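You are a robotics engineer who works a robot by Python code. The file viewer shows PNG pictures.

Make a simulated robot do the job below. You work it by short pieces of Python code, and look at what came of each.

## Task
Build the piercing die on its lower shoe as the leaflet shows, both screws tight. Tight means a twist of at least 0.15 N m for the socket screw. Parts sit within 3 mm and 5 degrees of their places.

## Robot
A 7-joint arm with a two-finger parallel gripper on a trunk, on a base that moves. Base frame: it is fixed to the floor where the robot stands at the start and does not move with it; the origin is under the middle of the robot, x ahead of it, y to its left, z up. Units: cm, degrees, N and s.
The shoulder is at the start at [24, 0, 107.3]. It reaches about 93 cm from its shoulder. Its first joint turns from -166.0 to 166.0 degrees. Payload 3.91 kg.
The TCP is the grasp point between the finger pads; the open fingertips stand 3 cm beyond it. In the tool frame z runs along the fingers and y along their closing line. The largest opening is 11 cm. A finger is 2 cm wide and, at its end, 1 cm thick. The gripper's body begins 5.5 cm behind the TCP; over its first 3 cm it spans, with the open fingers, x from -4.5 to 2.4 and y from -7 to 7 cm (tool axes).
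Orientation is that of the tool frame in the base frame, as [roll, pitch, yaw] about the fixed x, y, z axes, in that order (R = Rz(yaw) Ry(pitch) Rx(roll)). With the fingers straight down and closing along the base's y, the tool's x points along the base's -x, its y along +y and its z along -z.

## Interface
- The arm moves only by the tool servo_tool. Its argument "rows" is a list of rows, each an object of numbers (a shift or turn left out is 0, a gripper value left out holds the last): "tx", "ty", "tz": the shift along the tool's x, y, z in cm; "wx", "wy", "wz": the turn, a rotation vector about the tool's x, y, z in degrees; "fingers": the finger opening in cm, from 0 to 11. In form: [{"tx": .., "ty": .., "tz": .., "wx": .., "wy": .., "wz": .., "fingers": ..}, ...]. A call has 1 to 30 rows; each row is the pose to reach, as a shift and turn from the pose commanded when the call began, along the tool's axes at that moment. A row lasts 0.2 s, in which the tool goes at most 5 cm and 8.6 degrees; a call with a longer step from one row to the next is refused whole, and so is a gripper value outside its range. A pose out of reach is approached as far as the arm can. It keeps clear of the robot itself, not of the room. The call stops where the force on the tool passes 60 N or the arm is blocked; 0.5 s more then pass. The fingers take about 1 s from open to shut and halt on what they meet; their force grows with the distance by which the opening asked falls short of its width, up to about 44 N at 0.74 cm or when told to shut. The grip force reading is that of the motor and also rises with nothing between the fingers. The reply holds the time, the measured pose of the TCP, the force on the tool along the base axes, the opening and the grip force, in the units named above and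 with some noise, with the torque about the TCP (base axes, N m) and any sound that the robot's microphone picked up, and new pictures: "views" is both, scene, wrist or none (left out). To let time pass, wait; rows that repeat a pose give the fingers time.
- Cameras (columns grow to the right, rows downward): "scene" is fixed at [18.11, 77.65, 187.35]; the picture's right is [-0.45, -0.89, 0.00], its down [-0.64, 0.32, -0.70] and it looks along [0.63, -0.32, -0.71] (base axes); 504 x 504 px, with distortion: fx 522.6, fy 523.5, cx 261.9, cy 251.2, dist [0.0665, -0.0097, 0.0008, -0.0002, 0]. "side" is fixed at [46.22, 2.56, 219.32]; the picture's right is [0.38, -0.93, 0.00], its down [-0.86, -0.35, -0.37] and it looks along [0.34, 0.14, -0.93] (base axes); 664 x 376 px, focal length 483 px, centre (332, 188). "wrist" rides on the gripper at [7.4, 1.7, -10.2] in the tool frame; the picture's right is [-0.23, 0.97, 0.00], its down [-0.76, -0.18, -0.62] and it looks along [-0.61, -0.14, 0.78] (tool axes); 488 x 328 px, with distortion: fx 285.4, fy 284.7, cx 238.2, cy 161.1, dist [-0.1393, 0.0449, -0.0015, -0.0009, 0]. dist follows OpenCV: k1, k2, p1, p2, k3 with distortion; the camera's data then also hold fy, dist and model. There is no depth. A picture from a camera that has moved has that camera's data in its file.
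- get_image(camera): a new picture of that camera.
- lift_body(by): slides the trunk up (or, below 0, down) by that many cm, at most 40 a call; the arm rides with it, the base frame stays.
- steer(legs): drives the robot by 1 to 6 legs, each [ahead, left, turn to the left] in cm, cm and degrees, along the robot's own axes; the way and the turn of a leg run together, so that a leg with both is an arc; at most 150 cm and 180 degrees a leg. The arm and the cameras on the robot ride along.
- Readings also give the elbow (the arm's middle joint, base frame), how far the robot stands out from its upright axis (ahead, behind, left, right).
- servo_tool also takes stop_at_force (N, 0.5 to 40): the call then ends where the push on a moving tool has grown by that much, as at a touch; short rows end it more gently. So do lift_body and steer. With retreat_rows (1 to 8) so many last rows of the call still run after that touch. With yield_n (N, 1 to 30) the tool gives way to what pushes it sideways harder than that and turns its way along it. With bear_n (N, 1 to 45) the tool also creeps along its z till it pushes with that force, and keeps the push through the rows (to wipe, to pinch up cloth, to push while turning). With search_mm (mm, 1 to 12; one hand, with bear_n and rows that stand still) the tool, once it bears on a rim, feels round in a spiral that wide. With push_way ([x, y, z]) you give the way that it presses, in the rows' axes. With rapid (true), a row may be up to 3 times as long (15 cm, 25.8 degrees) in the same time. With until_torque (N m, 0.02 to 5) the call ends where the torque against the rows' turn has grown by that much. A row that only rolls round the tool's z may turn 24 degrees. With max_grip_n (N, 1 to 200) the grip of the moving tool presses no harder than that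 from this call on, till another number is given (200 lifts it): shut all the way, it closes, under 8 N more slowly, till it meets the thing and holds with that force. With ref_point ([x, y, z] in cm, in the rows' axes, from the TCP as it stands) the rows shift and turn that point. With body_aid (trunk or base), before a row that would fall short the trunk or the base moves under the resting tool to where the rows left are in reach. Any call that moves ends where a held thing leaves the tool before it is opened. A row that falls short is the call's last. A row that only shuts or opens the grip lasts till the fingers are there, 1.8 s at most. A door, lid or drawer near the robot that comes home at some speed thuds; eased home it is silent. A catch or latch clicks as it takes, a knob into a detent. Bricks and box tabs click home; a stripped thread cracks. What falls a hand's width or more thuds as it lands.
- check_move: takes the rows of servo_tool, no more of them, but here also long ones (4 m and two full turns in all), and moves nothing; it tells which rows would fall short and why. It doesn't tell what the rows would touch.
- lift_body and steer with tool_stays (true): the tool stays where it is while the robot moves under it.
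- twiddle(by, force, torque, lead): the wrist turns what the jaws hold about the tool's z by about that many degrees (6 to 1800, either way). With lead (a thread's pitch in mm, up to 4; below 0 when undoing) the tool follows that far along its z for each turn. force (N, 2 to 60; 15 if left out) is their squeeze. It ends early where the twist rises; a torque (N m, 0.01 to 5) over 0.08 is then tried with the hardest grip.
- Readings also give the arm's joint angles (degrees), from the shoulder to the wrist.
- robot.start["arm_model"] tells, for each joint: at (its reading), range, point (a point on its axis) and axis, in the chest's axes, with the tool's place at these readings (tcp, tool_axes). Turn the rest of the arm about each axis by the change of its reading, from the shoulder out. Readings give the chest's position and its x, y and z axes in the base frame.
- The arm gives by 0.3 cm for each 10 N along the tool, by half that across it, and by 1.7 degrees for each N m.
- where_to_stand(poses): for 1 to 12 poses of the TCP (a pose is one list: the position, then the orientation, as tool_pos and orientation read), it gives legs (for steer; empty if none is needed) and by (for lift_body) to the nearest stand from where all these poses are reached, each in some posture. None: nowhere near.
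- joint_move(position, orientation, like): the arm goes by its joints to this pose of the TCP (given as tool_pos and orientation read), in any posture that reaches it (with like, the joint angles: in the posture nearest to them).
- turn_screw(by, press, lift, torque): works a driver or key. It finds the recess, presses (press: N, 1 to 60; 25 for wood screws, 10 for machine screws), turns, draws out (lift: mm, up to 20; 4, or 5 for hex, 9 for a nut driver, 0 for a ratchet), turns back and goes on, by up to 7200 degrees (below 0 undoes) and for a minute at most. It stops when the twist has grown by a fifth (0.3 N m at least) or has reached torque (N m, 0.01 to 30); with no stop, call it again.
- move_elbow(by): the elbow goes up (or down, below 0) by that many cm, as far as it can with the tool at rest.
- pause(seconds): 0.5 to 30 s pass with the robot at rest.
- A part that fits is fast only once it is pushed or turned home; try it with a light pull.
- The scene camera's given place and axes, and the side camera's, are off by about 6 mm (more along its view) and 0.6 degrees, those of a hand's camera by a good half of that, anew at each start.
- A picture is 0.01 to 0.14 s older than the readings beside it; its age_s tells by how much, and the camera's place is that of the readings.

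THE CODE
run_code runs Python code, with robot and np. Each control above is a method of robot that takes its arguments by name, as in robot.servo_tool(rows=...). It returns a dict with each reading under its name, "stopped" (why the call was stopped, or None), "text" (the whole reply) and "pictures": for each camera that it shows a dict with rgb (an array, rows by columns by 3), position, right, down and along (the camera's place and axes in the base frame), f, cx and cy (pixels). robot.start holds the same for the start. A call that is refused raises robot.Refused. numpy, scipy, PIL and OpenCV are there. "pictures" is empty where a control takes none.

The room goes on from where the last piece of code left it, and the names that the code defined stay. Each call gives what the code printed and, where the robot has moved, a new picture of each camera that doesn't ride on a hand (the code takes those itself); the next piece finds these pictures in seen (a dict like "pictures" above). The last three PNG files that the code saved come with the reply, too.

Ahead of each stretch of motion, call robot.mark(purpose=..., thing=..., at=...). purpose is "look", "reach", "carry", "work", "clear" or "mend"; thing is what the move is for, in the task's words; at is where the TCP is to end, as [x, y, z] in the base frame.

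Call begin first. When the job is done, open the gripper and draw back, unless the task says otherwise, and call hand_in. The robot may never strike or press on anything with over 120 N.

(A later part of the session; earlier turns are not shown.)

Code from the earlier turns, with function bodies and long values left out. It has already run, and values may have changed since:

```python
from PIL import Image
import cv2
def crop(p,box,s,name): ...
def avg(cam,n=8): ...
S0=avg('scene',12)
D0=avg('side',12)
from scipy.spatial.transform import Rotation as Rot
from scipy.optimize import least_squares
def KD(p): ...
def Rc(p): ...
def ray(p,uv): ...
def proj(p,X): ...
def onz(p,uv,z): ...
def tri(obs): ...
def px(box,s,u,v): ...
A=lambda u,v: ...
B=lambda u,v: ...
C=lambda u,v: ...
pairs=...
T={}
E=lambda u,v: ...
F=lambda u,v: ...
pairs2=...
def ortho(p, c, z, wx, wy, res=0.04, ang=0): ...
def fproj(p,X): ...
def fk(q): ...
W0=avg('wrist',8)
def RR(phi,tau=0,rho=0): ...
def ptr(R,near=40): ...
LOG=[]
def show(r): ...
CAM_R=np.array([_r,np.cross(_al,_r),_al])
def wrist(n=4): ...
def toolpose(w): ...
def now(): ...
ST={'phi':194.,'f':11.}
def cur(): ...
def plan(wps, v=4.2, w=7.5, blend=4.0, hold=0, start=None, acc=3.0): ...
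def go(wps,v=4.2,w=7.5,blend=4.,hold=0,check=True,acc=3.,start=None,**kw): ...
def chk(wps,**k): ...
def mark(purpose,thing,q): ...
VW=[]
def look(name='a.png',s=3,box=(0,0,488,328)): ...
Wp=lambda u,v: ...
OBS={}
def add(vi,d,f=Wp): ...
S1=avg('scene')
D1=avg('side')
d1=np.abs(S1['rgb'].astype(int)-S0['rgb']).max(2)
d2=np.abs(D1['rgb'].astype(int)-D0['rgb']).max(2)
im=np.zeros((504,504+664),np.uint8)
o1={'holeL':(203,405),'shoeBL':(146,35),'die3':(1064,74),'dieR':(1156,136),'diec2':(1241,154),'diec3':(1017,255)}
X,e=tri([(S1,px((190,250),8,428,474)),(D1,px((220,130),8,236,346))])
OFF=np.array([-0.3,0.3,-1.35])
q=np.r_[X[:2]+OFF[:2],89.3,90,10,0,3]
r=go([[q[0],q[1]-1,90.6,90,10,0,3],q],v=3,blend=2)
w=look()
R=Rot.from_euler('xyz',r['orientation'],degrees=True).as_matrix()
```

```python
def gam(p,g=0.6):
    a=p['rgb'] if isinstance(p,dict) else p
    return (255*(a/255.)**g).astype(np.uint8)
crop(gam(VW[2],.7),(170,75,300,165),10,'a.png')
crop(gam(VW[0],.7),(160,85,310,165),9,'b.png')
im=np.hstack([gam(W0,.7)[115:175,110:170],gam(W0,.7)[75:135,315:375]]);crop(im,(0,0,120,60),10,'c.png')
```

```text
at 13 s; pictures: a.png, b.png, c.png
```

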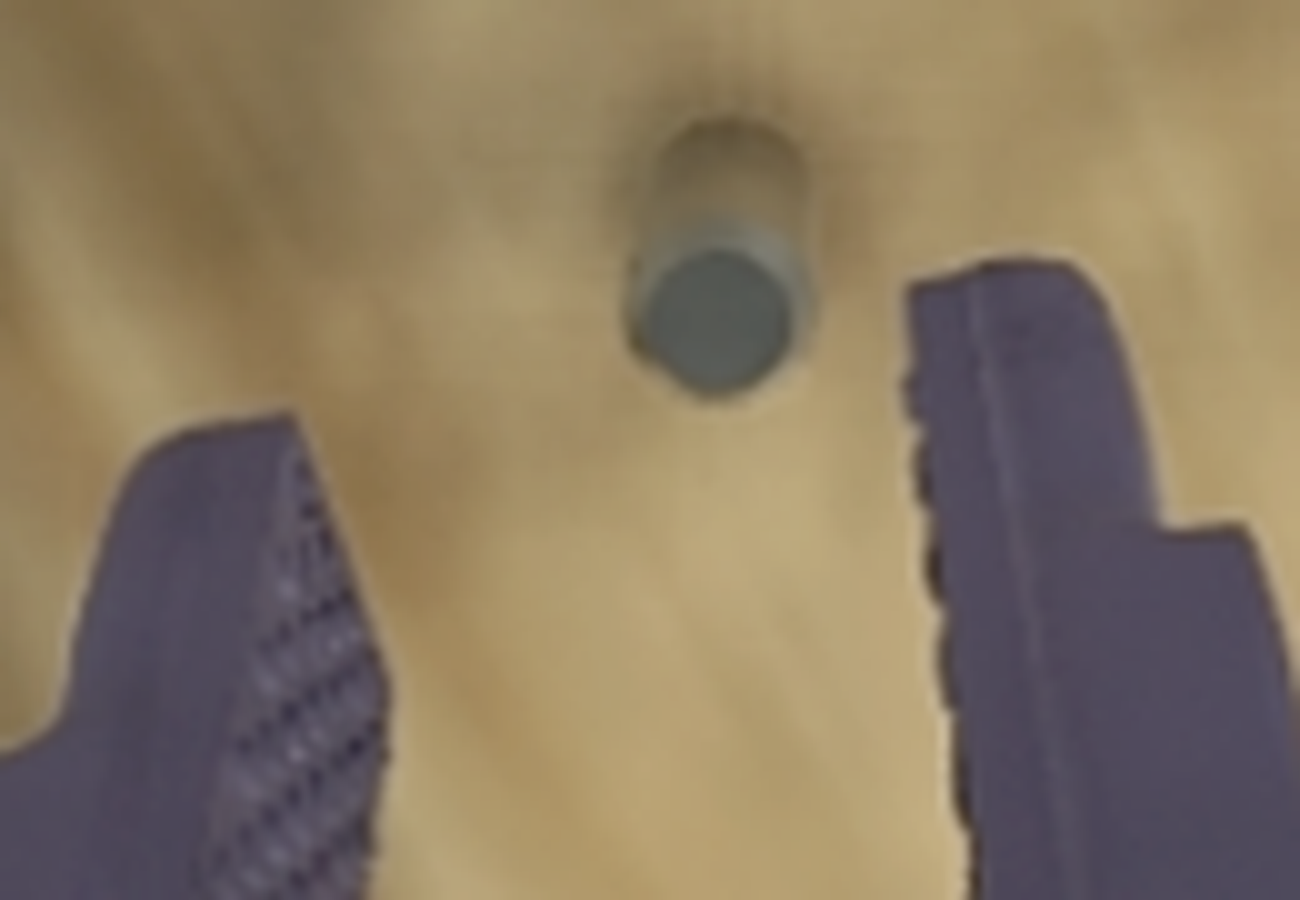

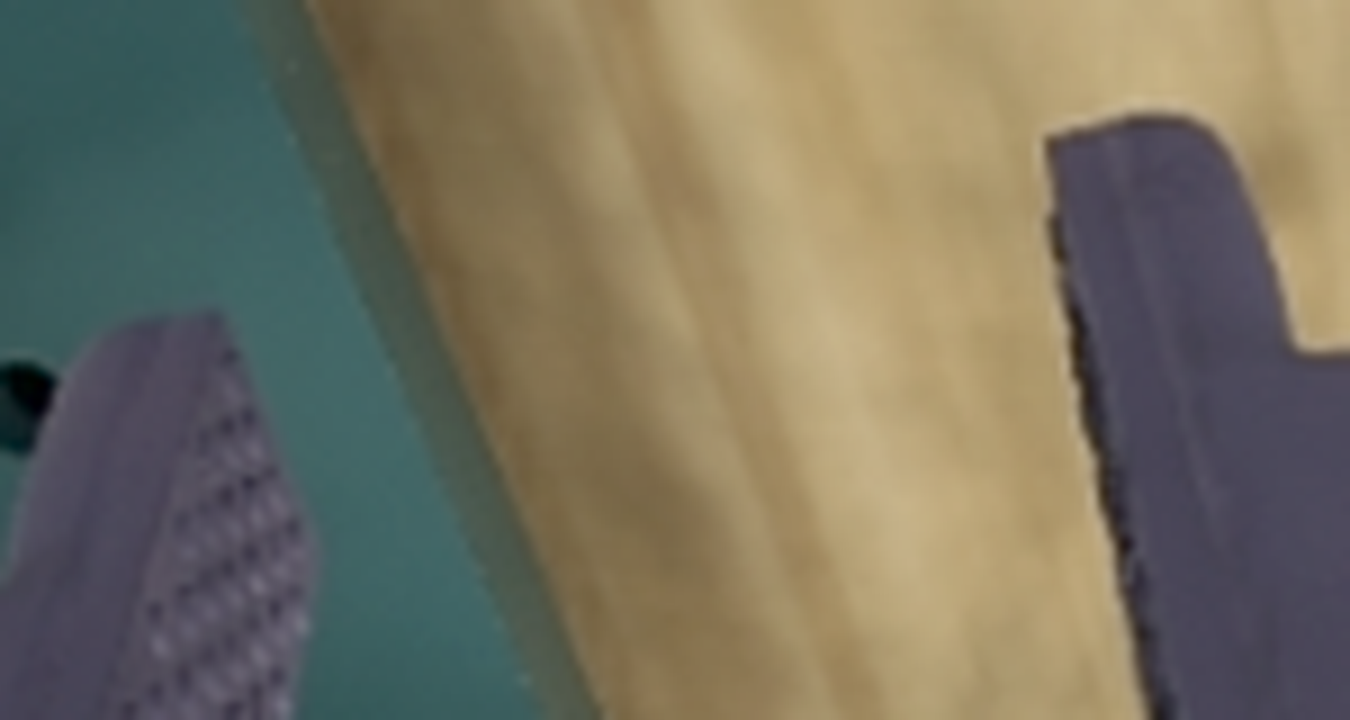

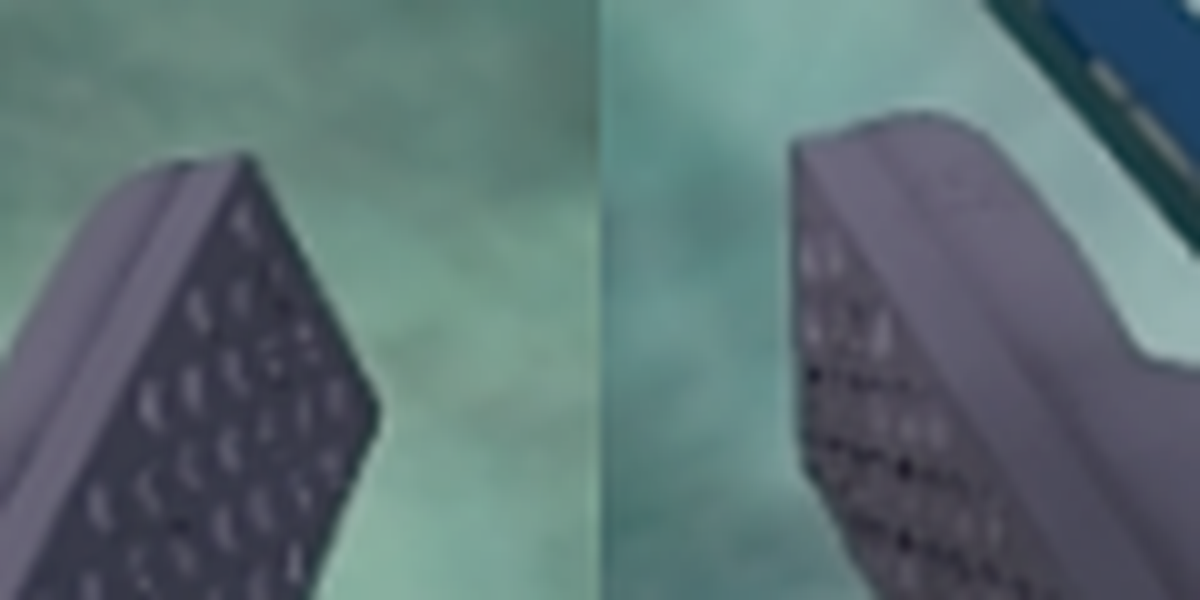

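```python
from scipy.ndimage import map_coordinates, gaussian_filter1d
CAM_T=np.array([7.30,1.75,-10.06])
for w in VW: w['tool']=toolpose(w)
HE=np.zeros(6);FX={'S':np.zeros(6),'D':np.zeros(6)}
def wcam(w,he=None,dp=None):
    he=HE if he is None else he
    p,R=w['tool'];dp=w.get('dp',np.zeros(6)) if dp is None else dp
    p=p+dp[:3];R=Rot.from_rotvec(np.radians(dp[3:])).as_matrix()@R
    M=R@Rot.from_rotvec(np.radians(he[3:])).as_matrix()@CAM_R.T
    q=dict(w);q.update(position=p+R@(CAM_T+he[:3]),right=M[:,0],down=M[:,1],along=M[:,2]);return q
def fcam(p,d):
    M=Rot.from_rotvec(np.radians(d[3:])).as_matrix()@Rc(p).T
    q=dict(p);q.update(position=p['position']+d[:3],right=M[:,0],down=M[:,1],along=M[:,2]);return q
def circ(c,X,r,dr=0.15,sign=0,arc=(0,360),fixr=False,it=2,g=.6):
    img=(c['rgb']/255.)**g;X=np.array(X,float)
    for _ in range(it):
        th=np.radians(np.linspace(arc[0],arc[1],72,endpoint=False));rs=r+np.linspace(-dr,dr,41)
        U=np.stack([np.cos(th),np.sin(th),0*th],1)
        Pn=X+U[:,None,:]*rs[None,:,None];uv=fproj(c,Pn.reshape(-1,3))
        v=np.stack([map_coordinates(img[...,k],[uv[:,1],uv[:,0]],order=3,mode='nearest') for k in range(3)],-1).reshape(len(th),len(rs),3)
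        gr=gaussian_filter1d(v,1.5,axis=1,order=1)
        s=np.linalg.norm(gr,axis=2) if sign==0 else sign*gr.sum(2)
        j=s.argmax(1);E=X[:2]+U[:,:2]*rs[j][:,None]
        f=least_squares(lambda a:np.linalg.norm(E-a[:2],axis=1)-(r if fixr else a[2]),np.r_[X[:2],r],loss='cauchy',f_scale=0.015)
        X[:2]=f.x[:2];r=r if fixr else f.x[2]
    return X,r,np.median(np.abs(f.fun))
def addc(vi,k,uv,z,r,**kw):
    c=wcam(VW[vi]);X0=onz(c,uv,z) if len(uv)==2 else np.array(uv);X,rr,e=circ(c,X0,r,**kw)
    OBS[k]=[o for o in OBS.get(k,[]) if o[0]!=vi]+[(vi,fproj(c,X)[0])];print(vi,k,X,'r %.3f e %.3f'%(rr,e),'moved',(X-X0)[:2]);return X
G=lambda u,v:px((170,75),10,u,v);H=lambda u,v:px((160,85),9,u,v)
FO=[(10.99,1,-1,px((110,115),10,247,149)),(10.99,-1,-1,px((110,115),10,384,412)),(10.99,1,1,px((315,75),10,190,140)),(10.99,-1,1,px((315,75),10,198,460)),
(4.9,1,-1,H(220,308)),(4.9,-1,-1,H(322,555)),(4.9,1,1,H(1043,137)),(3.18,1,-1,G(296,410)),(3.18,-1,-1,G(394,688)),(3.18,1,1,G(903,287))]
add(2,{'shoeBL':(333,428),'shoeFL':(38,590),'diec2':(1319,511),'diec4':(928,80),'shoeBLb':(380,382)});add(1,{'shoeBLb':(218,34)})
OBS['holeL']=[]
for vi,k,uv,z,r in [(0,'holeR',(603,619),87.4,.5),(1,'holeL',(203,405),87.4,.5),(0,'die1',(1035,61),86.5,.3),(0,'die2',(1085,155),86.5,.3),(0,'die3',(1073,258),86.5,.3),(0,'dieR',(1124,300),86.5,.6),
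 (1,'die3',(1064,74),86.5,.3),(1,'dieR',(1156,136),86.5,.6),(2,'dieL',(1131,54),86.5,.6),(2,'die1',(1089,188),86.5,.3),(2,'die2',(1177,311),86.5,.3),(2,'die3',(1168,454),86.5,.3),(2,'dieR',(1245,499),86.5,.6)]:
    addc(vi,k,Wp(*uv),z,r,sign=1)
addc(2,'dowA2',G(718,321),87.6,.4,sign=1,dr=.08);addc(0,'pilL',Wp(272,466),98.2,.55,dr=.1)
FOBS={k:v for k,v in {**pairs,**pairs2}.items() if not k.startswith(('card','leaf','tab','key'))};FOBS['dowA2']=(px((190,250),8,428,474),px((220,130),8,236,346))
PTS={}
TOOLCAM=dict(VW[0]);TOOLCAM['tool']=(np.zeros(3),np.eye(3))
GROUPS=[['holeL','holeR','shoeBL','shoeFL'],['die1','die2','die3','dieL','dieR']]
def bundle(verbose=True,sp=0.02,sr=0.04):
    global HE,FING
    ks=[k for k in OBS if len(OBS[k])>=2 or (len(OBS[k])>=1 and k in FOBS)]
    vs=sorted({o[0] for k in ks for o in OBS[k]})
    X0=[]
    for k in ks:
        ob=[(wcam(VW[i]),uv) for i,uv in OBS[k]]
        if k in FOBS: ob+=[(fcam(S0,FX['S']),FOBS[k][0]),(fcam(D0,FX['D']),FOBS[k][1])]
        X0.append(tri(ob)[0])
    byv={v:([i for i,k in enumerate(ks) for o in OBS[k] if o[0]==v],np.array([o[1] for k in ks for o in OBS[k] if o[0]==v])) for v in vs}
    sig=np.array([0.6 if k.startswith(('shoe','diec','rack','plc','redc')) else 0.2 for k in ks])
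    fi=[i for i,k in enumerate(ks) if k in FOBS];fS=np.array([FOBS[ks[i]][0] for i in fi]);fD=np.array([FOBS[ks[i]][1] for i in fi])
    fo=np.array([o[3] for o in FO]);nv=len(vs)
    def res(a,det=False):
        he=a[:6];X=a[21+6*nv:].reshape(-1,3);out={}
        out['prior']=np.r_[he/[.3,.3,.3,.35,.35,.35],a[6:18]/.6,(a[18]-1)/.1,(a[19]-3)/.07,a[20]/.08,(a[21:21+6*nv].reshape(-1,6)/([sp]*3+[sr]*3)).ravel()]
        out['fing']=((fproj(wcam(TOOLCAM,he,np.zeros(6)),np.array([[o[1]*a[18],o[2]*(o[0]/2+a[20]),a[19]] for o in FO]))-fo)/.5).ravel()
        for j,v in enumerate(vs):
            ii,uv=byv[v];out[v]=((fproj(wcam(VW[v],he,a[21+6*j:27+6*j]),X[ii])-uv)/sig[ii][:,None]).ravel()
        out['S']=((fproj(fcam(S0,a[6:12]),X[fi])-fS)/(sig[fi][:,None]*.5+.15)).ravel();out['D']=((fproj(fcam(D0,a[12:18]),X[fi])-fD)/(sig[fi][:,None]*.5+.15)).ravel()
        gg=[]
        for g in GROUPS:
            z=X[[ks.index(k) for k in g if k in ks],2]
            if len(z)>1: gg+=list((z-z.mean())/.02)
        out['g']=np.array(gg)
        return out if det else np.concatenate(list(out.values()))
    a0=np.r_[HE,FX['S'],FX['D'],1,3,0,np.ravel([VW[v].get('dp',np.zeros(6)) for v in vs]),np.ravel(X0)]
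    f=least_squares(res,a0,loss='soft_l1',f_scale=1.5,max_nfev=25);a=f.x
    sd=np.sqrt(np.diag(np.linalg.pinv(f.jac.T@f.jac)))
    HE=a[:6].copy();FX['S']=a[6:12];FX['D']=a[12:18];FING=a[18:21]
    for j,v in enumerate(vs): VW[v]['dp']=a[21+6*j:27+6*j]
    print('HE',HE,'sd',sd[:6],'fing',FING);print(FX)
    o=res(a,True);print({k:round(float(np.sqrt(np.mean(v**2))),2) for k,v in o.items()})
    for i,k in enumerate(ks):
        PTS[k]=a[21+6*nv+3*i:][:3].copy()
        if verbose is True or (verbose and k in verbose): print(k,PTS[k],sd[21+6*nv+3*i:][:3],len(OBS[k]))
    print('dp rms',np.sqrt(np.mean(a[21:21+6*nv].reshape(-1,6)**2,0)))
bundle()
```

```text
0 holeR [80.22 28.   87.4 ] r 0.570 e 0.008 moved [-0.01 -0.01]
1 holeL [77.79 38.43 87.4 ] r 0.613 e 0.004 moved [-0.02 -0.01]
0 die1 [96.89 47.51 86.5 ] r 0.274 e 0.007 moved [-0.01 -0.05]
0 die2 [98.63 44.6  86.5 ] r 0.269 e 0.008 moved [-0.02  0.01]
0 die3 [98.47 41.18 86.5 ] r 0.255 e 0.008 moved [-0.   -0.02]
0 dieR [100.4   39.58  86.5 ] r 0.591 e 0.009 moved [-0.01 -0.01]
1 die3 [98.43 41.18 86.5 ] r 0.279 e 0.007 moved [-0.01 -0.01]
1 dieR [100.33  39.58  86.5 ] r 0.609 e 0.008 moved [ 0.01 -0.03]
2 dieL [97.73 50.14 86.5 ] r 0.600 e 0.007 moved [ 0.01 -0.02]
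2 die1 [96.8  47.86 86.5 ] r 0.273 e 0.006 moved [ 0.01 -0.02]
2 die2 [98.5 45.  86.5] r 0.270 e 0.008 moved [-0.01 -0.02]
2 die3 [98.34 41.66 86.5 ] r 0.266 e 0.007 moved [ 0.   -0.02]
2 dieR [100.21  40.09  86.5 ] r 0.593 e 0.007 moved [-0.    0.01]
2 dowA2 [89.43 47.04 87.6 ] r 0.429 e 0.007 moved [-0.   -0.02]
0 pilL [76.03 41.14 98.2 ] r 0.686 e 0.009 moved [-0.01 -0.04]
HE [ 0.65  0.37 -0.68 -0.07  0.09 -0.15] sd [0.06 0.04 0.11 0.13 0.15 0.12] fing [0.96 2.94 0.09]
{'S': array([-0.25,  0.04,  0.27,  0.33,  0.2 ,  0.36]), 'D': array([ 0.  ,  0.09,  0.08,  0.18,  0.09, -0.08])}
{'prior': 1.3, 'fing': 0.47, 0: 1.06, 1: 1.18, 2: 0.52, 'S': 0.58, 'D': 0.75, 'g': 0.28}
holeL [78.04 38.91 87.94] [0.07 0.06 0.14] 1
holeR [80.56 28.47 87.93] [0.05 0.08 0.15] 1
pilL [76.39 41.72 98.96] [0.06 0.06 0.14] 1
shoeBL [80.81 46.83 87.92] [0.06 0.06 0.14] 3
shoeFL [70.27 44.31 87.92] [0.09 0.07 0.14] 2
die1 [97.43 48.14 86.69] [0.04 0.05 0.17] 2
die2 [99.2  45.17 86.69] [0.05 0.05 0.17] 2
die3 [99.04 41.69 86.69] [0.04 0.05 0.17] 3
dieR [101.    40.05  86.68] [0.05 0.06 0.17] 3
diec2 [102.89  39.35  86.72] [0.09 0.08 0.21] 3
diec3 [97.77 37.97 86.52] [0.08 0.08 0.25] 2
diec4 [94.53 50.77 86.52] [0.06 0.07 0.27] 1
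shoeBLb [80.94 46.88 85.38] [0.19 0.1  0.32] 2
dieL [98.39 50.51 86.69] [0.05 0.06 0.17] 1
dowA2 [89.77 47.29 87.91] [0.03 0.06 0.17] 1
dp rms [0.01 0.07 0.04 0.01 0.01 0.01]
at 13 s; pictures: none, as the robot has not moved
```

```python
bundle(sp=0.08,sr=0.12)
for w in VW: print(w['dp'])
def intool(vi,X):
    w=VW[vi];p,R=w['tool'];dp=w.get('dp',np.zeros(6));return (Rot.from_rotvec(np.radians(dp[3:])).as_matrix()@R).T@(np.array(X)-p-dp[:3])
print(intool(2,PTS['dowA2']))
def ftri(k): 
    a,b=FOBS[k] if k in FOBS else pairs2[k]
    return tri([(fcam(S0,FX['S']),a),(fcam(D0,FX['D']),b)])[0]
for k in ['dowA','dowB','pilR','springA','springB']: print(k,ftri(k))
print(cur())
```

```text
HE [ 0.6   0.36 -0.53 -0.03  0.13 -0.21] sd [0.07 0.06 0.11 0.2  0.21 0.15] fing [0.96 3.03 0.07]
{'S': array([-0.29, -0.08,  0.38,  0.42,  0.26,  0.4 ]), 'D': array([0.11, 0.05, 0.11, 0.15, 0.14, 0.  ])}
{'prior': 0.67, 'fing': 0.45, 0: 1.0, 1: 0.32, 2: 0.28, 'S': 0.54, 'D': 0.67, 'g': 0.17}
holeL [78.04 38.95 87.73] [0.09 0.09 0.16] 1
holeR [80.58 28.47 87.72] [0.09 0.11 0.16] 1
pilL [76.39 41.7  98.77] [0.08 0.08 0.14] 1
shoeBL [80.79 46.85 87.71] [0.08 0.08 0.16] 3
shoeFL [70.23 44.29 87.72] [0.12 0.09 0.16] 2
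die1 [97.41 48.16 86.52] [0.07 0.07 0.19] 2
die2 [99.18 45.2  86.52] [0.07 0.08 0.19] 2
die3 [99.03 41.73 86.52] [0.07 0.08 0.19] 3
dieR [100.99  40.09  86.52] [0.08 0.09 0.19] 3
diec2 [102.89  39.38  86.53] [0.12 0.11 0.23] 3
diec3 [97.8  37.97 86.23] [0.09 0.11 0.26] 2
diec4 [94.53 50.78 86.21] [0.08 0.08 0.3 ] 1
shoeBLb [80.73 46.83 84.92] [0.12 0.08 0.23] 2
dieL [98.37 50.54 86.52] [0.07 0.08 0.19] 1
dowA2 [89.75 47.3  87.74] [0.06 0.08 0.19] 1
dp rms [0.02 0.06 0.06 0.03 0.02 0.08]
[ 0.    0.02 -0.03  0.04 -0.01  0.03]
[ 0.02  0.06 -0.05  0.01 -0.03 -0.13]
[-0.02 -0.09  0.09 -0.04  0.02  0.04]
[0.12 0.51 4.64]
dowA [91.16 38.96 87.64]
dowB [77.66 12.71 87.7 ]
pilR [80.47 25.18 97.8 ]
springA [105.39  77.98  91.03]
springB [104.99 -16.05  90.74]
[89.26 46.99 89.25 89.56 10.09  0.17  3.  ]
at 13 s; pictures: none, as the robot has not moved
```

```python
def go(wps,v=4.2,w=7.5,blend=4.,hold=0,acc=3.,start=None,grip=None,pre=None,**kw):
    if pre is not None: ST['f']=pre
    rows,Q=plan(wps,v,w,blend,hold,acc=acc,start=start)
    if pre is not None: rows=[{'fingers':pre}]+rows
    if grip is not None: rows+=[dict(rows[-1],fingers=grip)]
    assert len(rows)<=30,len(rows)
    r=robot.servo_tool(rows=rows,**kw);ST['phi']=Q[-1,3];ST['f']=Q[-1,6] if grip is None else grip;show(r)
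    c=cur();print('   rows',len(rows),'tip now',c,'err',(c-Q[-1])[:6]);return r
c=cur();p,R=now()
d=R@np.array([-0.02,0.51,2.48]);q=c.copy();q[:3]+=d
mid=c.copy();mid[:3]+=[d[0],d[1],-1.0]
mark('reach','dowel pin',q)
r=go([mid,q],v=1.5,blend=.6,acc=2,hold=1,grip=0)
w=look(box=(150,60,330,200),s=7)
```

```text
time: 14.6 | stopped: None | tool_pos: [89.68, 46.75, 89.82] | orientation: [-179.9, -10.2, 89.5] | force: [-0.2, -0.9, -0.8] | ft_torque: [-0.03, 0.0, -0.03] | width: 0.99 | gripper_force: 43.9 | joint angles: [78.5, 90.1, -86.0, 112.2, -81.5, 86.2, -42.0] | elbow: [62.94, 18.98, 107.58]
    ['mean force: [-0.14, -0.12, 0.04]', "joints allow a turn about the tool's z of: [220.0, -130.0]"]
   rows 6 tip now [89.5  47.27 87.13 89.56 10.04  0.21  0.  ] err [-0.27 -0.13  0.33  0.   -0.05  0.04]
view 3
at 15 s; pictures: scene, side, a.png
```

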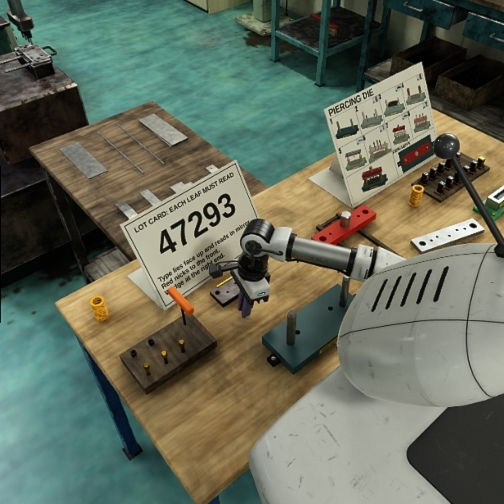

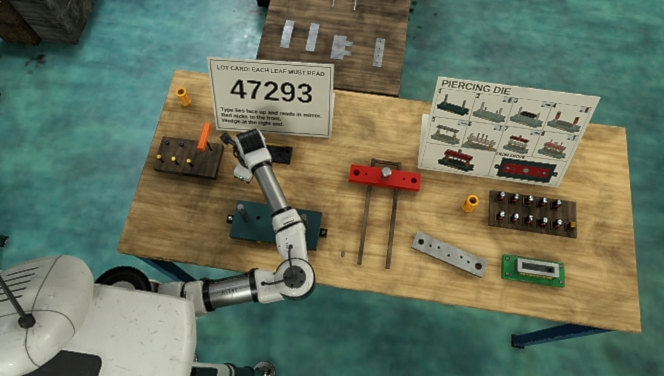

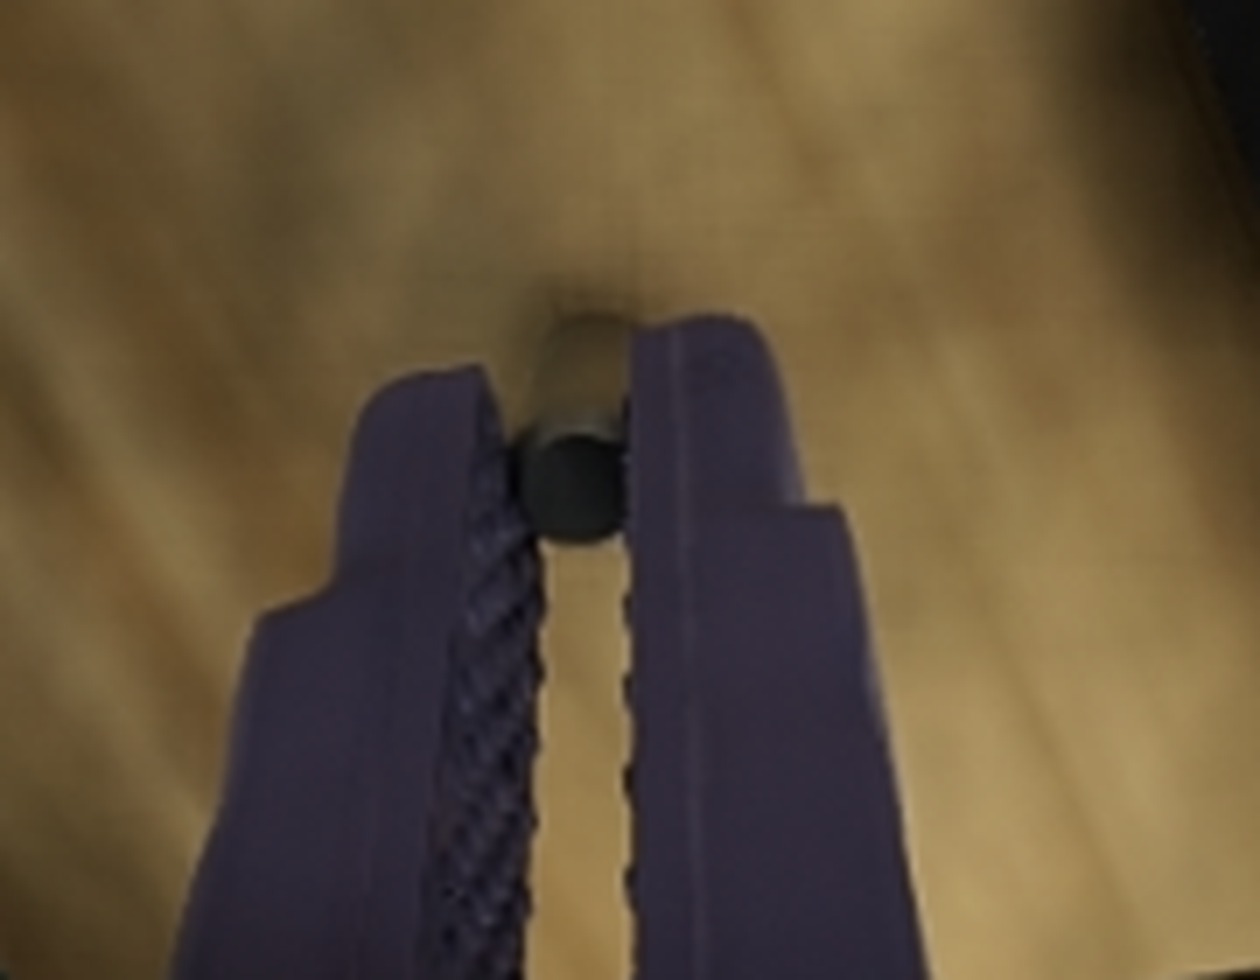

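```python
def rmean(Rs,ws): return Rot.from_matrix(np.array(Rs)).mean(weights=ws).as_matrix()
def rpose(r): return np.array(r['tool_pos'],float),Rot.from_euler('xyz',r['orientation'],degrees=True).as_matrix()
def meas(r):
    p1,R1=rpose(r);p2,R2=now();return (p1+p2)/2,rmean([R1,R2],[1,1])
for w,r_ in zip(VW,LOG):
    p1,R1=rpose(r_);p2,R2=toolpose(w);w['tool']=((p1+p2)/2,rmean([R1,R2],[1,1]))
ST['cmd']=(np.array([89.66,46.78,89.9]),RR(89.65,10.1,0.1));ST['act']=ST['cmd']
def vec(P):
    p,R=P;return np.r_[p+3*R[:,2],ptr(R,ST['phi']),ST['f']]
def cur(): return vec(ST['cmd'])
def sync(r,row=None):
    show(r);pm,Rm=meas(r)
    if row is None or r['stopped']:
        ST['cmd']=ST['act']=(pm,Rm)
    else:
        p,R=ST['cmd'];p=p+R@np.array([row.get(k,0) for k in ('tx','ty','tz')]);R=R@Rot.from_rotvec([row.get(k,0) for k in ('wx','wy','wz')],degrees=True).as_matrix()
        print('   meas-cmd',pm-p,Rot.from_matrix(Rm@R.T).as_rotvec(degrees=True),'read-cam',rpose(r)[0]-now()[0])
        ST['act']=(.35*p+.65*pm,rmean([R,Rm],[.2,.8]));ST['cmd']=(.75*p+.25*pm,rmean([R,Rm],[.8,.2]))
    print('   tip',vec(ST['act']))
def run(rows,**kw):
    assert len(rows)<=30,len(rows)
    r=robot.servo_tool(rows=rows,**kw)
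    for x in rows:
        if 'fingers' in x: ST['f']=x['fingers']
    sync(r,None if ('bear_n' in kw or 'yield_n' in kw) else rows[-1]);return r
def go(wps,v=4.2,w=7.5,blend=4.,hold=0,acc=3.,grip=None,pre=None,**kw):
    if pre is not None: ST['f']=pre
    rows,Q=plan(wps,v,w,blend,hold,acc=acc)
    if pre is not None: rows=[{'fingers':pre}]+rows
    if grip is not None: rows+=[dict(rows[-1],fingers=grip)]
    assert len(rows)<=30,len(rows)
    ST['phi']=Q[-1,3]
    return run(rows,**kw)
def look(name='a.png',s=3,box=(0,0,488,328),g=.75):
    w=wrist();w['tool']=ST['act'];w['width']=LOG[-1]['width'];VW.append(w);print('view',len(VW)-1)
    if name: crop(gam(w,g),box,s,name)
    return w
def tcam(w):
    q=dict(w);q['tool']=(np.zeros(3),np.eye(3));return wcam(q,dp=np.zeros(6))
uv=px((150,60),7,578,489)
dt=onz(tcam(VW[3]),uv,2.2);print('dowel top in tool',dt)
c=cur();R=RR(90,10,0)
top=PTS['holeL']+[0,0,2.55+0.7]
tip=top-R@dt+3*R[:,2];q=np.r_[tip,90,10,0,0];print(q)
mark('carry','dowel pin',q-[0,0,2,0,0,0,0])
r=go([[c[0],c[1],92,90,10,0,0],[85,39.6,92.3,90,10,0,0],np.r_[tip[:2],92,90,10,0,0],q],v=3,blend=[2.5,4,1.2])
w=look()
```

```text
dowel top in tool [0.19 0.01 2.2 ]
[78.03 38.91 90.16 90.   10.    0.    0.  ]
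time: 17.0 | stopped: None | tool_pos: [78.09, 38.41, 93.29] | orientation: [-179.9, -9.8, 90.1] | force: [-0.5, 0.3, 0.5] | ft_torque: [-0.03, 0.01, -0.01] | width: 0.98 | gripper_force: 43.6 | joint angles: [101.9, 90.3, -79.7, 128.6, -75.8, 91.5, -48.3] | elbow: [49.1, 14.07, 108.25]
    ["joints allow a turn about the tool's z of: [170.0, -120.0]"]
   meas-cmd [0.04 0.02 0.21] [-0.26  0.1   0.16] read-cam [ 0.04  0.   -0.06]
   tip [78.05 38.91 90.29 90.11  9.79  0.08  0.  ]
view 4
at 17 s; pictures: scene, side, a.png
```

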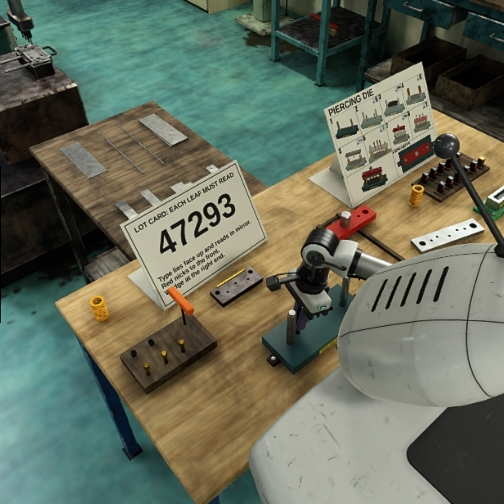

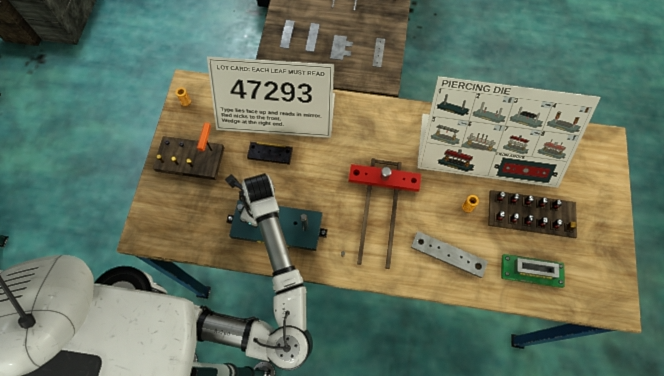

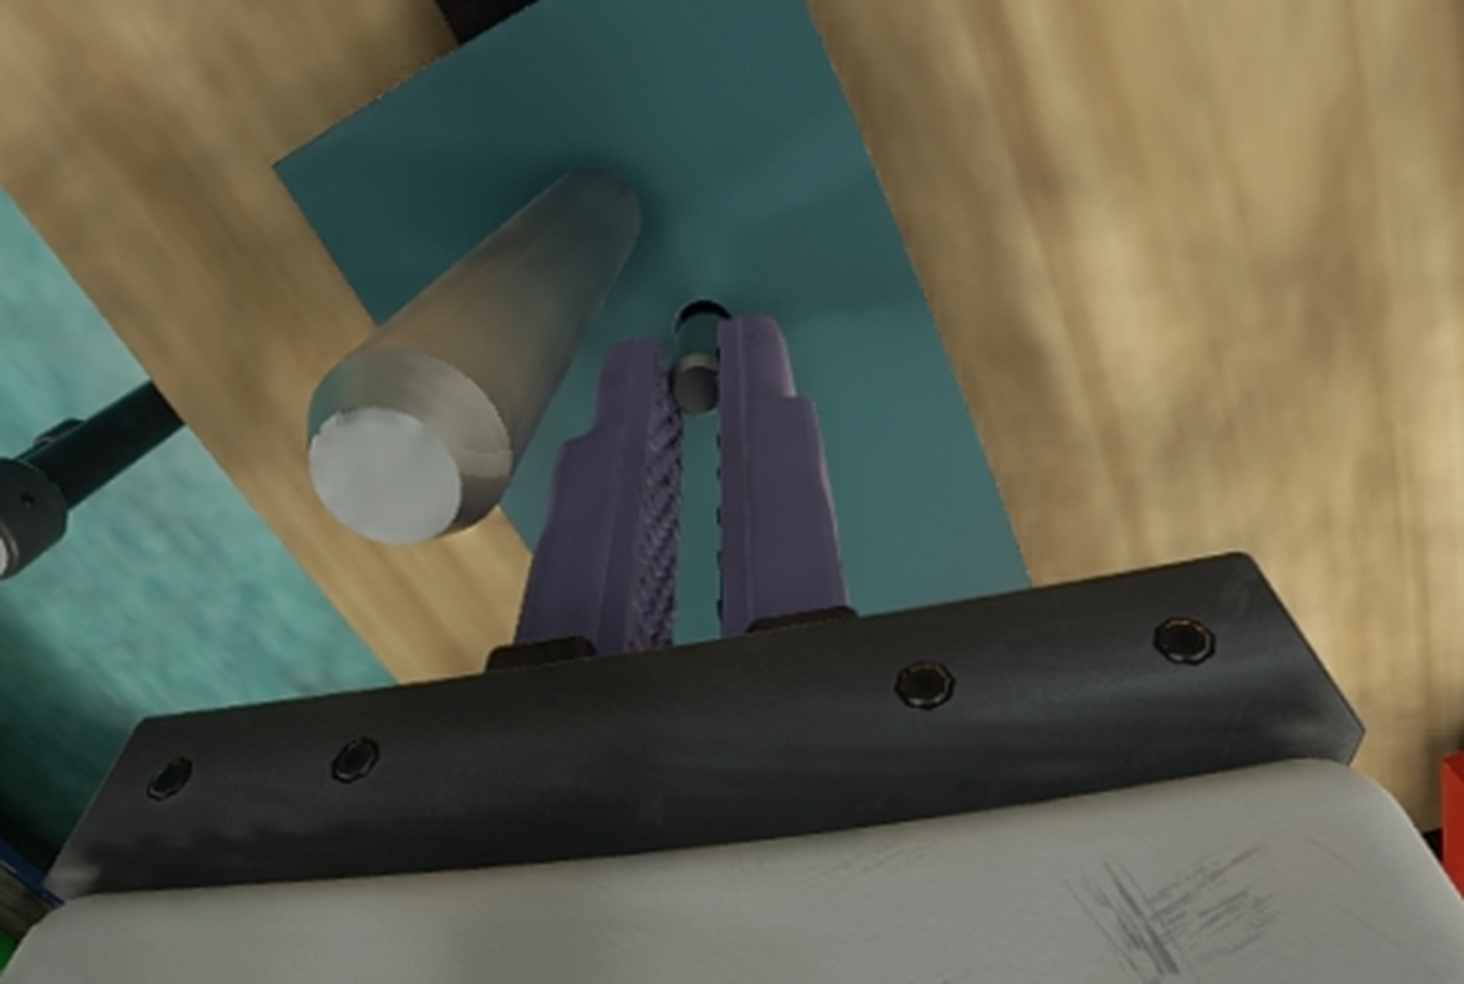

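```python
def ring(X,r,n=48,R=np.eye(3)):
    t=np.linspace(0,2*np.pi,n);return np.array(X)+r*np.stack([np.cos(t),np.sin(t),0*t],1)@R.T
def overlay(c,curves,box,s,name,g=.7):
    im=np.array(Image.fromarray(gam(c,g)).crop(box).resize((int((box[2]-box[0])*s),int((box[3]-box[1])*s)),Image.LANCZOS))
    cols=[(255,0,0),(0,255,0),(255,255,0),(0,255,255),(255,0,255),(255,255,255)]
    for i,cv in enumerate(curves):
        uv=(fproj(c,cv)-box[:2]+.5)*s-.5
        for u in uv:
            if np.all(np.abs(u)<1e4): cv2.circle(im,(int(round(u[0])),int(round(u[1]))),1,cols[i%6],-1)
    Image.fromarray(im).save(name)
def toworld(vi,x):
    w=VW[vi];p,R=w['tool'];dp=w.get('dp',np.zeros(6));return Rot.from_rotvec(np.radians(dp[3:])).as_matrix()@R@np.array(x)+p+dp[:3]
addc(4,'holeL',PTS['holeL'],0,.6,sign=1,arc=(35,200),fixr=True)
addc(4,'pilL',Wp(385,475),98.77,.68,dr=.06)
add(4,{'shoeFL':(273,167)})
FO+=[(.98,1,-1,px((150,60),7,482,362)),(.98,1,1,px((150,60),7,629,330))]
bundle(sp=0.06,sr=0.08)
c=wcam(VW[4]);tp=toworld(4,dt);print('dowel top',tp,'hole',PTS['holeL'])
overlay(c,[ring(PTS['holeL'],.6),ring(tp,.43),ring(tp-[0,0,2.35],.55),ring(PTS['pilL']*[1,1,0]+[0,0,PTS['holeL'][2]],.95)],(170,45,280,150),10,'a.png')
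```

```text
4 holeL [78.01 38.97 87.73] r 0.600 e 0.008 moved [-0.03  0.01]
4 pilL [76.38 41.71 98.77] r 0.679 e 0.004 moved [-0.02 -0.03]
HE [ 0.64  0.37 -0.54 -0.    0.05 -0.21] sd [0.06 0.05 0.1  0.16 0.17 0.13] fing [0.97 3.03 0.08]
{'S': array([-0.48, -0.02,  0.47,  0.44,  0.21,  0.37]), 'D': array([-0.03, -0.01,  0.26,  0.17,  0.11, -0.01])}
{'prior': 0.64, 'fing': 0.42, 0: 1.04, 1: 0.33, 2: 0.3, 4: 0.26, 'S': 0.54, 'D': 0.68, 'g': 0.18}
holeL [78.01 38.97 87.69] [0.05 0.06 0.13] 2
holeR [80.54 28.47 87.69] [0.06 0.09 0.13] 1
pilL [76.36 41.73 98.75] [0.06 0.06 0.12] 2
shoeBL [80.77 46.88 87.68] [0.06 0.06 0.13] 3
shoeFL [70.16 44.31 87.68] [0.08 0.06 0.13] 3
die1 [97.42 48.19 86.51] [0.06 0.06 0.16] 2
die2 [99.19 45.22 86.51] [0.06 0.06 0.16] 2
die3 [99.04 41.75 86.51] [0.06 0.06 0.16] 3
dieR [101.    40.11  86.5 ] [0.07 0.07 0.16] 3
diec2 [102.9   39.4   86.53] [0.11 0.09 0.2 ] 3
diec3 [97.8  37.99 86.21] [0.08 0.09 0.24] 2
diec4 [94.54 50.82 86.18] [0.07 0.07 0.28] 1
shoeBLb [80.71 46.87 84.87] [0.1  0.06 0.21] 2
dieL [98.38 50.57 86.51] [0.06 0.06 0.16] 1
dowA2 [89.75 47.33 87.71] [0.04 0.06 0.16] 1
dp rms [0.02 0.03 0.04 0.01 0.02 0.04]
dowel top [78.07 38.98 91.12] hole [78.01 38.97 87.69]
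at 17 s; pictures: a.png
```

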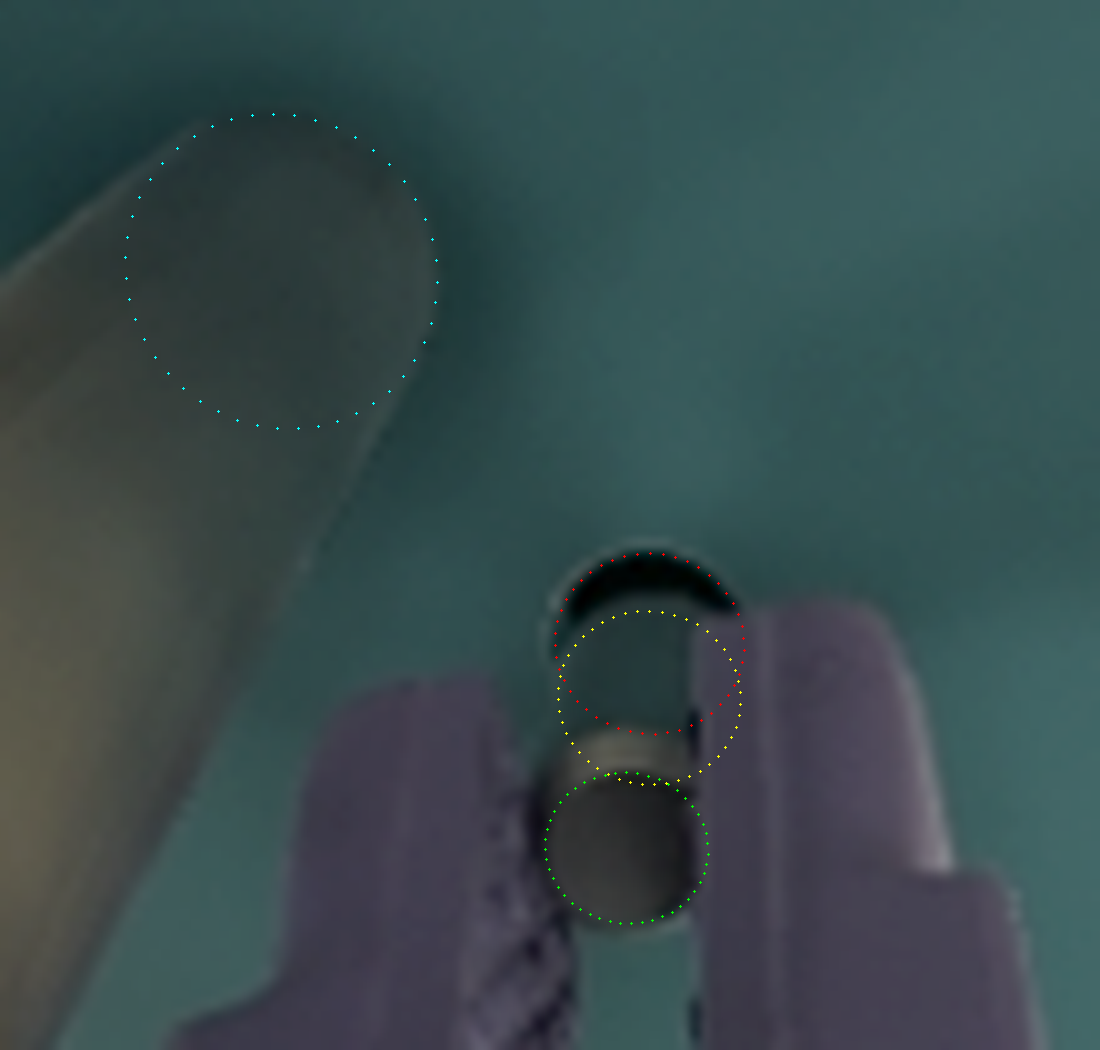

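```python
def rel(dx=0,dy=0,dz=0,dphi=0,dtau=0,drho=0,f=None):
    c=cur()+[dx,dy,dz,dphi,dtau,drho,0]
    if f is not None: c[6]=f
    return c
r=go([rel(-.05,-.04,-.3),rel(-.05,-.04,-2.25)],v=.3,blend=.2,acc=1.5,stop_at_force=8)
w=look(box=(150,50,310,170),s=7)
```

```text
time: 19.3 | stopped: stopped in row 9: the force on the tool changed by as much as was asked; the commanded pose now lies on the row's line, as far along as the tool got | tool_pos: [78.03, 38.47, 91.54] | orientation: [-179.9, -9.8, 90.0] | force: [-0.1, -0.5, 0.9] | ft_torque: [0.01, 0.0, 0.02] | width: 0.99 | gripper_force: 43.8 | joint angles: [102.2, 89.0, -82.2, 129.2, -78.3, 90.3, -48.5] | elbow: [48.97, 14.22, 107.2]
    ["joints allow a turn about the tool's z of: [200.0, -120.0]", "stopped in row 9: the force on the tool changed by as much as was asked; the commanded pose now lies on the row's line, as far along as the tool got"]
   tip [77.95 38.89 88.55 90.05  9.76  0.12  0.  ]
view 5
at 19 s; pictures: scene, side, a.png
```

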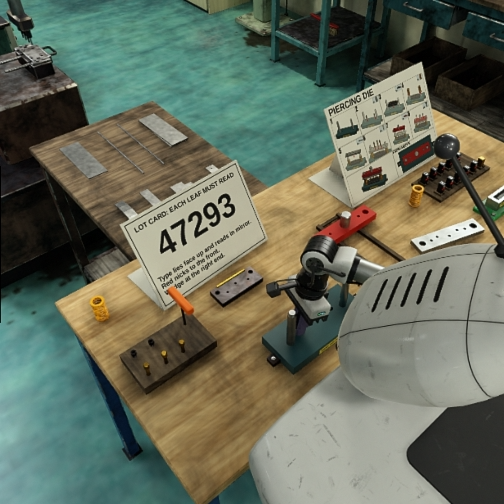

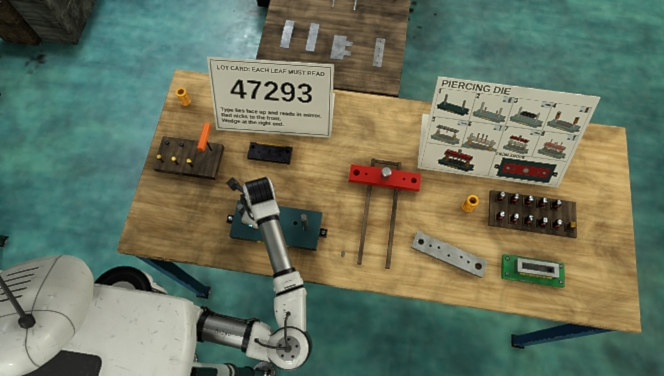

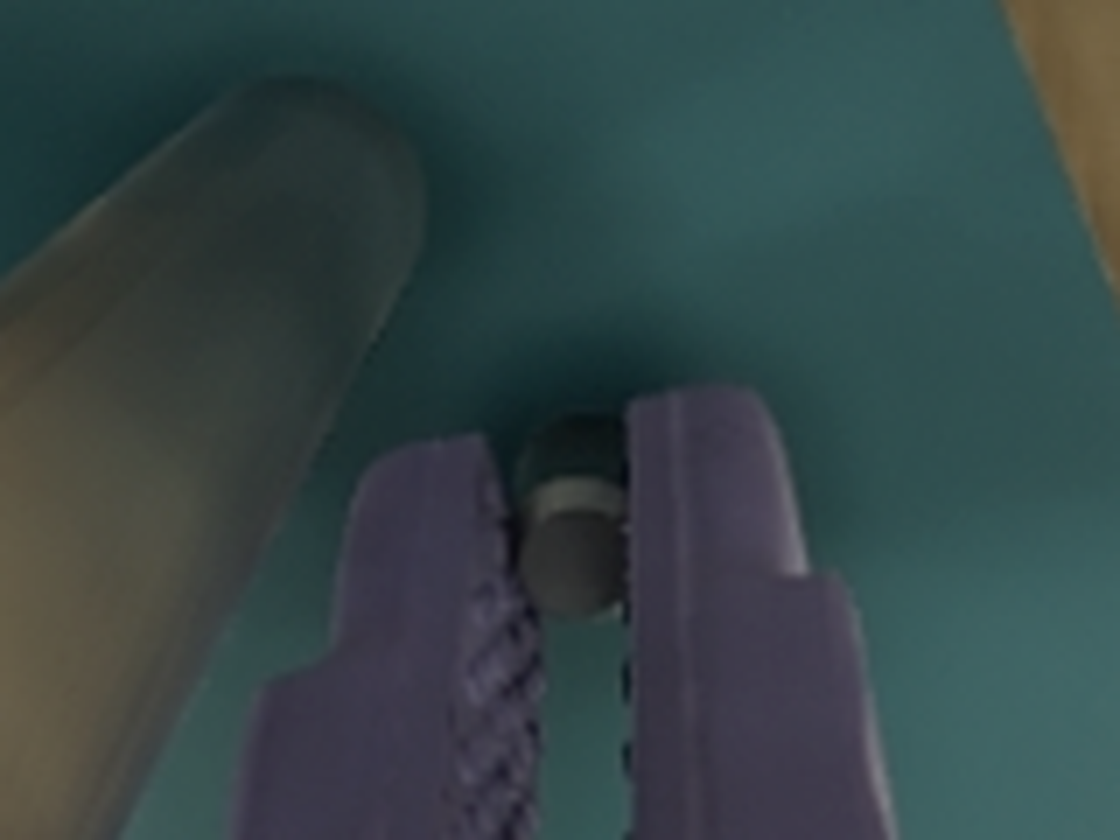

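```python
dB=ftri('dowB');print(dB)
c=cur()
wp=[[c[0],c[1]-.3,96,88,10,0,2.2],[78,33,101.5,62,10,0,3],[dB[0],dB[1]+3,101.5,20,10,0,3],[dB[0],dB[1],95,3,10,0,3],[dB[0],dB[1],89.4,0,10,0,3]]
chk(wp)
mark('clear','dowel pin',c)
run([{'fingers':2.2}])
w=look('b.png',box=(150,50,310,170),s=7)
mark('reach','second dowel pin',[dB[0],dB[1],86.8,0,10,0,3])
r=go(wp,blend=4)
w=look()
```

```text
[77.62 12.69 87.65]
17 every row is in reach
time: 20.1 | stopped: None | tool_pos: [78.04, 38.47, 91.54] | orientation: [-179.9, -9.8, 90.0] | force: [-0.2, 0.1, 0.6] | ft_torque: [0.0, -0.03, 0.0] | width: 2.18 | gripper_force: 0.0 | joint angles: [102.2, 89.0, -82.2, 129.2, -78.3, 90.3, -48.5] | elbow: [48.97, 14.22, 107.2]
    ['mean force: [0.24, 0.31, 0.0]', "joints allow a turn about the tool's z of: [200.0, -120.0]"]
   meas-cmd [ 0.01  0.   -0.  ] [0. 0. 0.] read-cam [0.16 0.17 0.07]
   tip [77.95 38.89 88.55 90.05  9.76  0.12  2.2 ]
view 6
time: 24.0 | stopped: None | tool_pos: [77.25, 12.73, 92.28] | orientation: [-179.9, -10.1, 0.2] | force: [-0.2, -0.2, 0.2] | ft_torque: [-0.02, -0.03, 0.02] | width: 2.97 | gripper_force: 0.1 | joint angles: [117.0, 77.2, -72.7, 108.5, -97.4, 100.0, 2.0] | elbow: [39.52, 14.72, 100.39]
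    ["joints allow a turn about the tool's z of: [170.0, -20.0]"]
   meas-cmd [ 0.17  0.01 -0.01] [ 0.1  -0.17  0.23] read-cam [-0.05  0.05 -0.13]
   tip [77.74 12.7  89.39  0.17 10.13  0.08  3.  ]
view 7
at 24 s; pictures: scene, side, b.png, a.png
```

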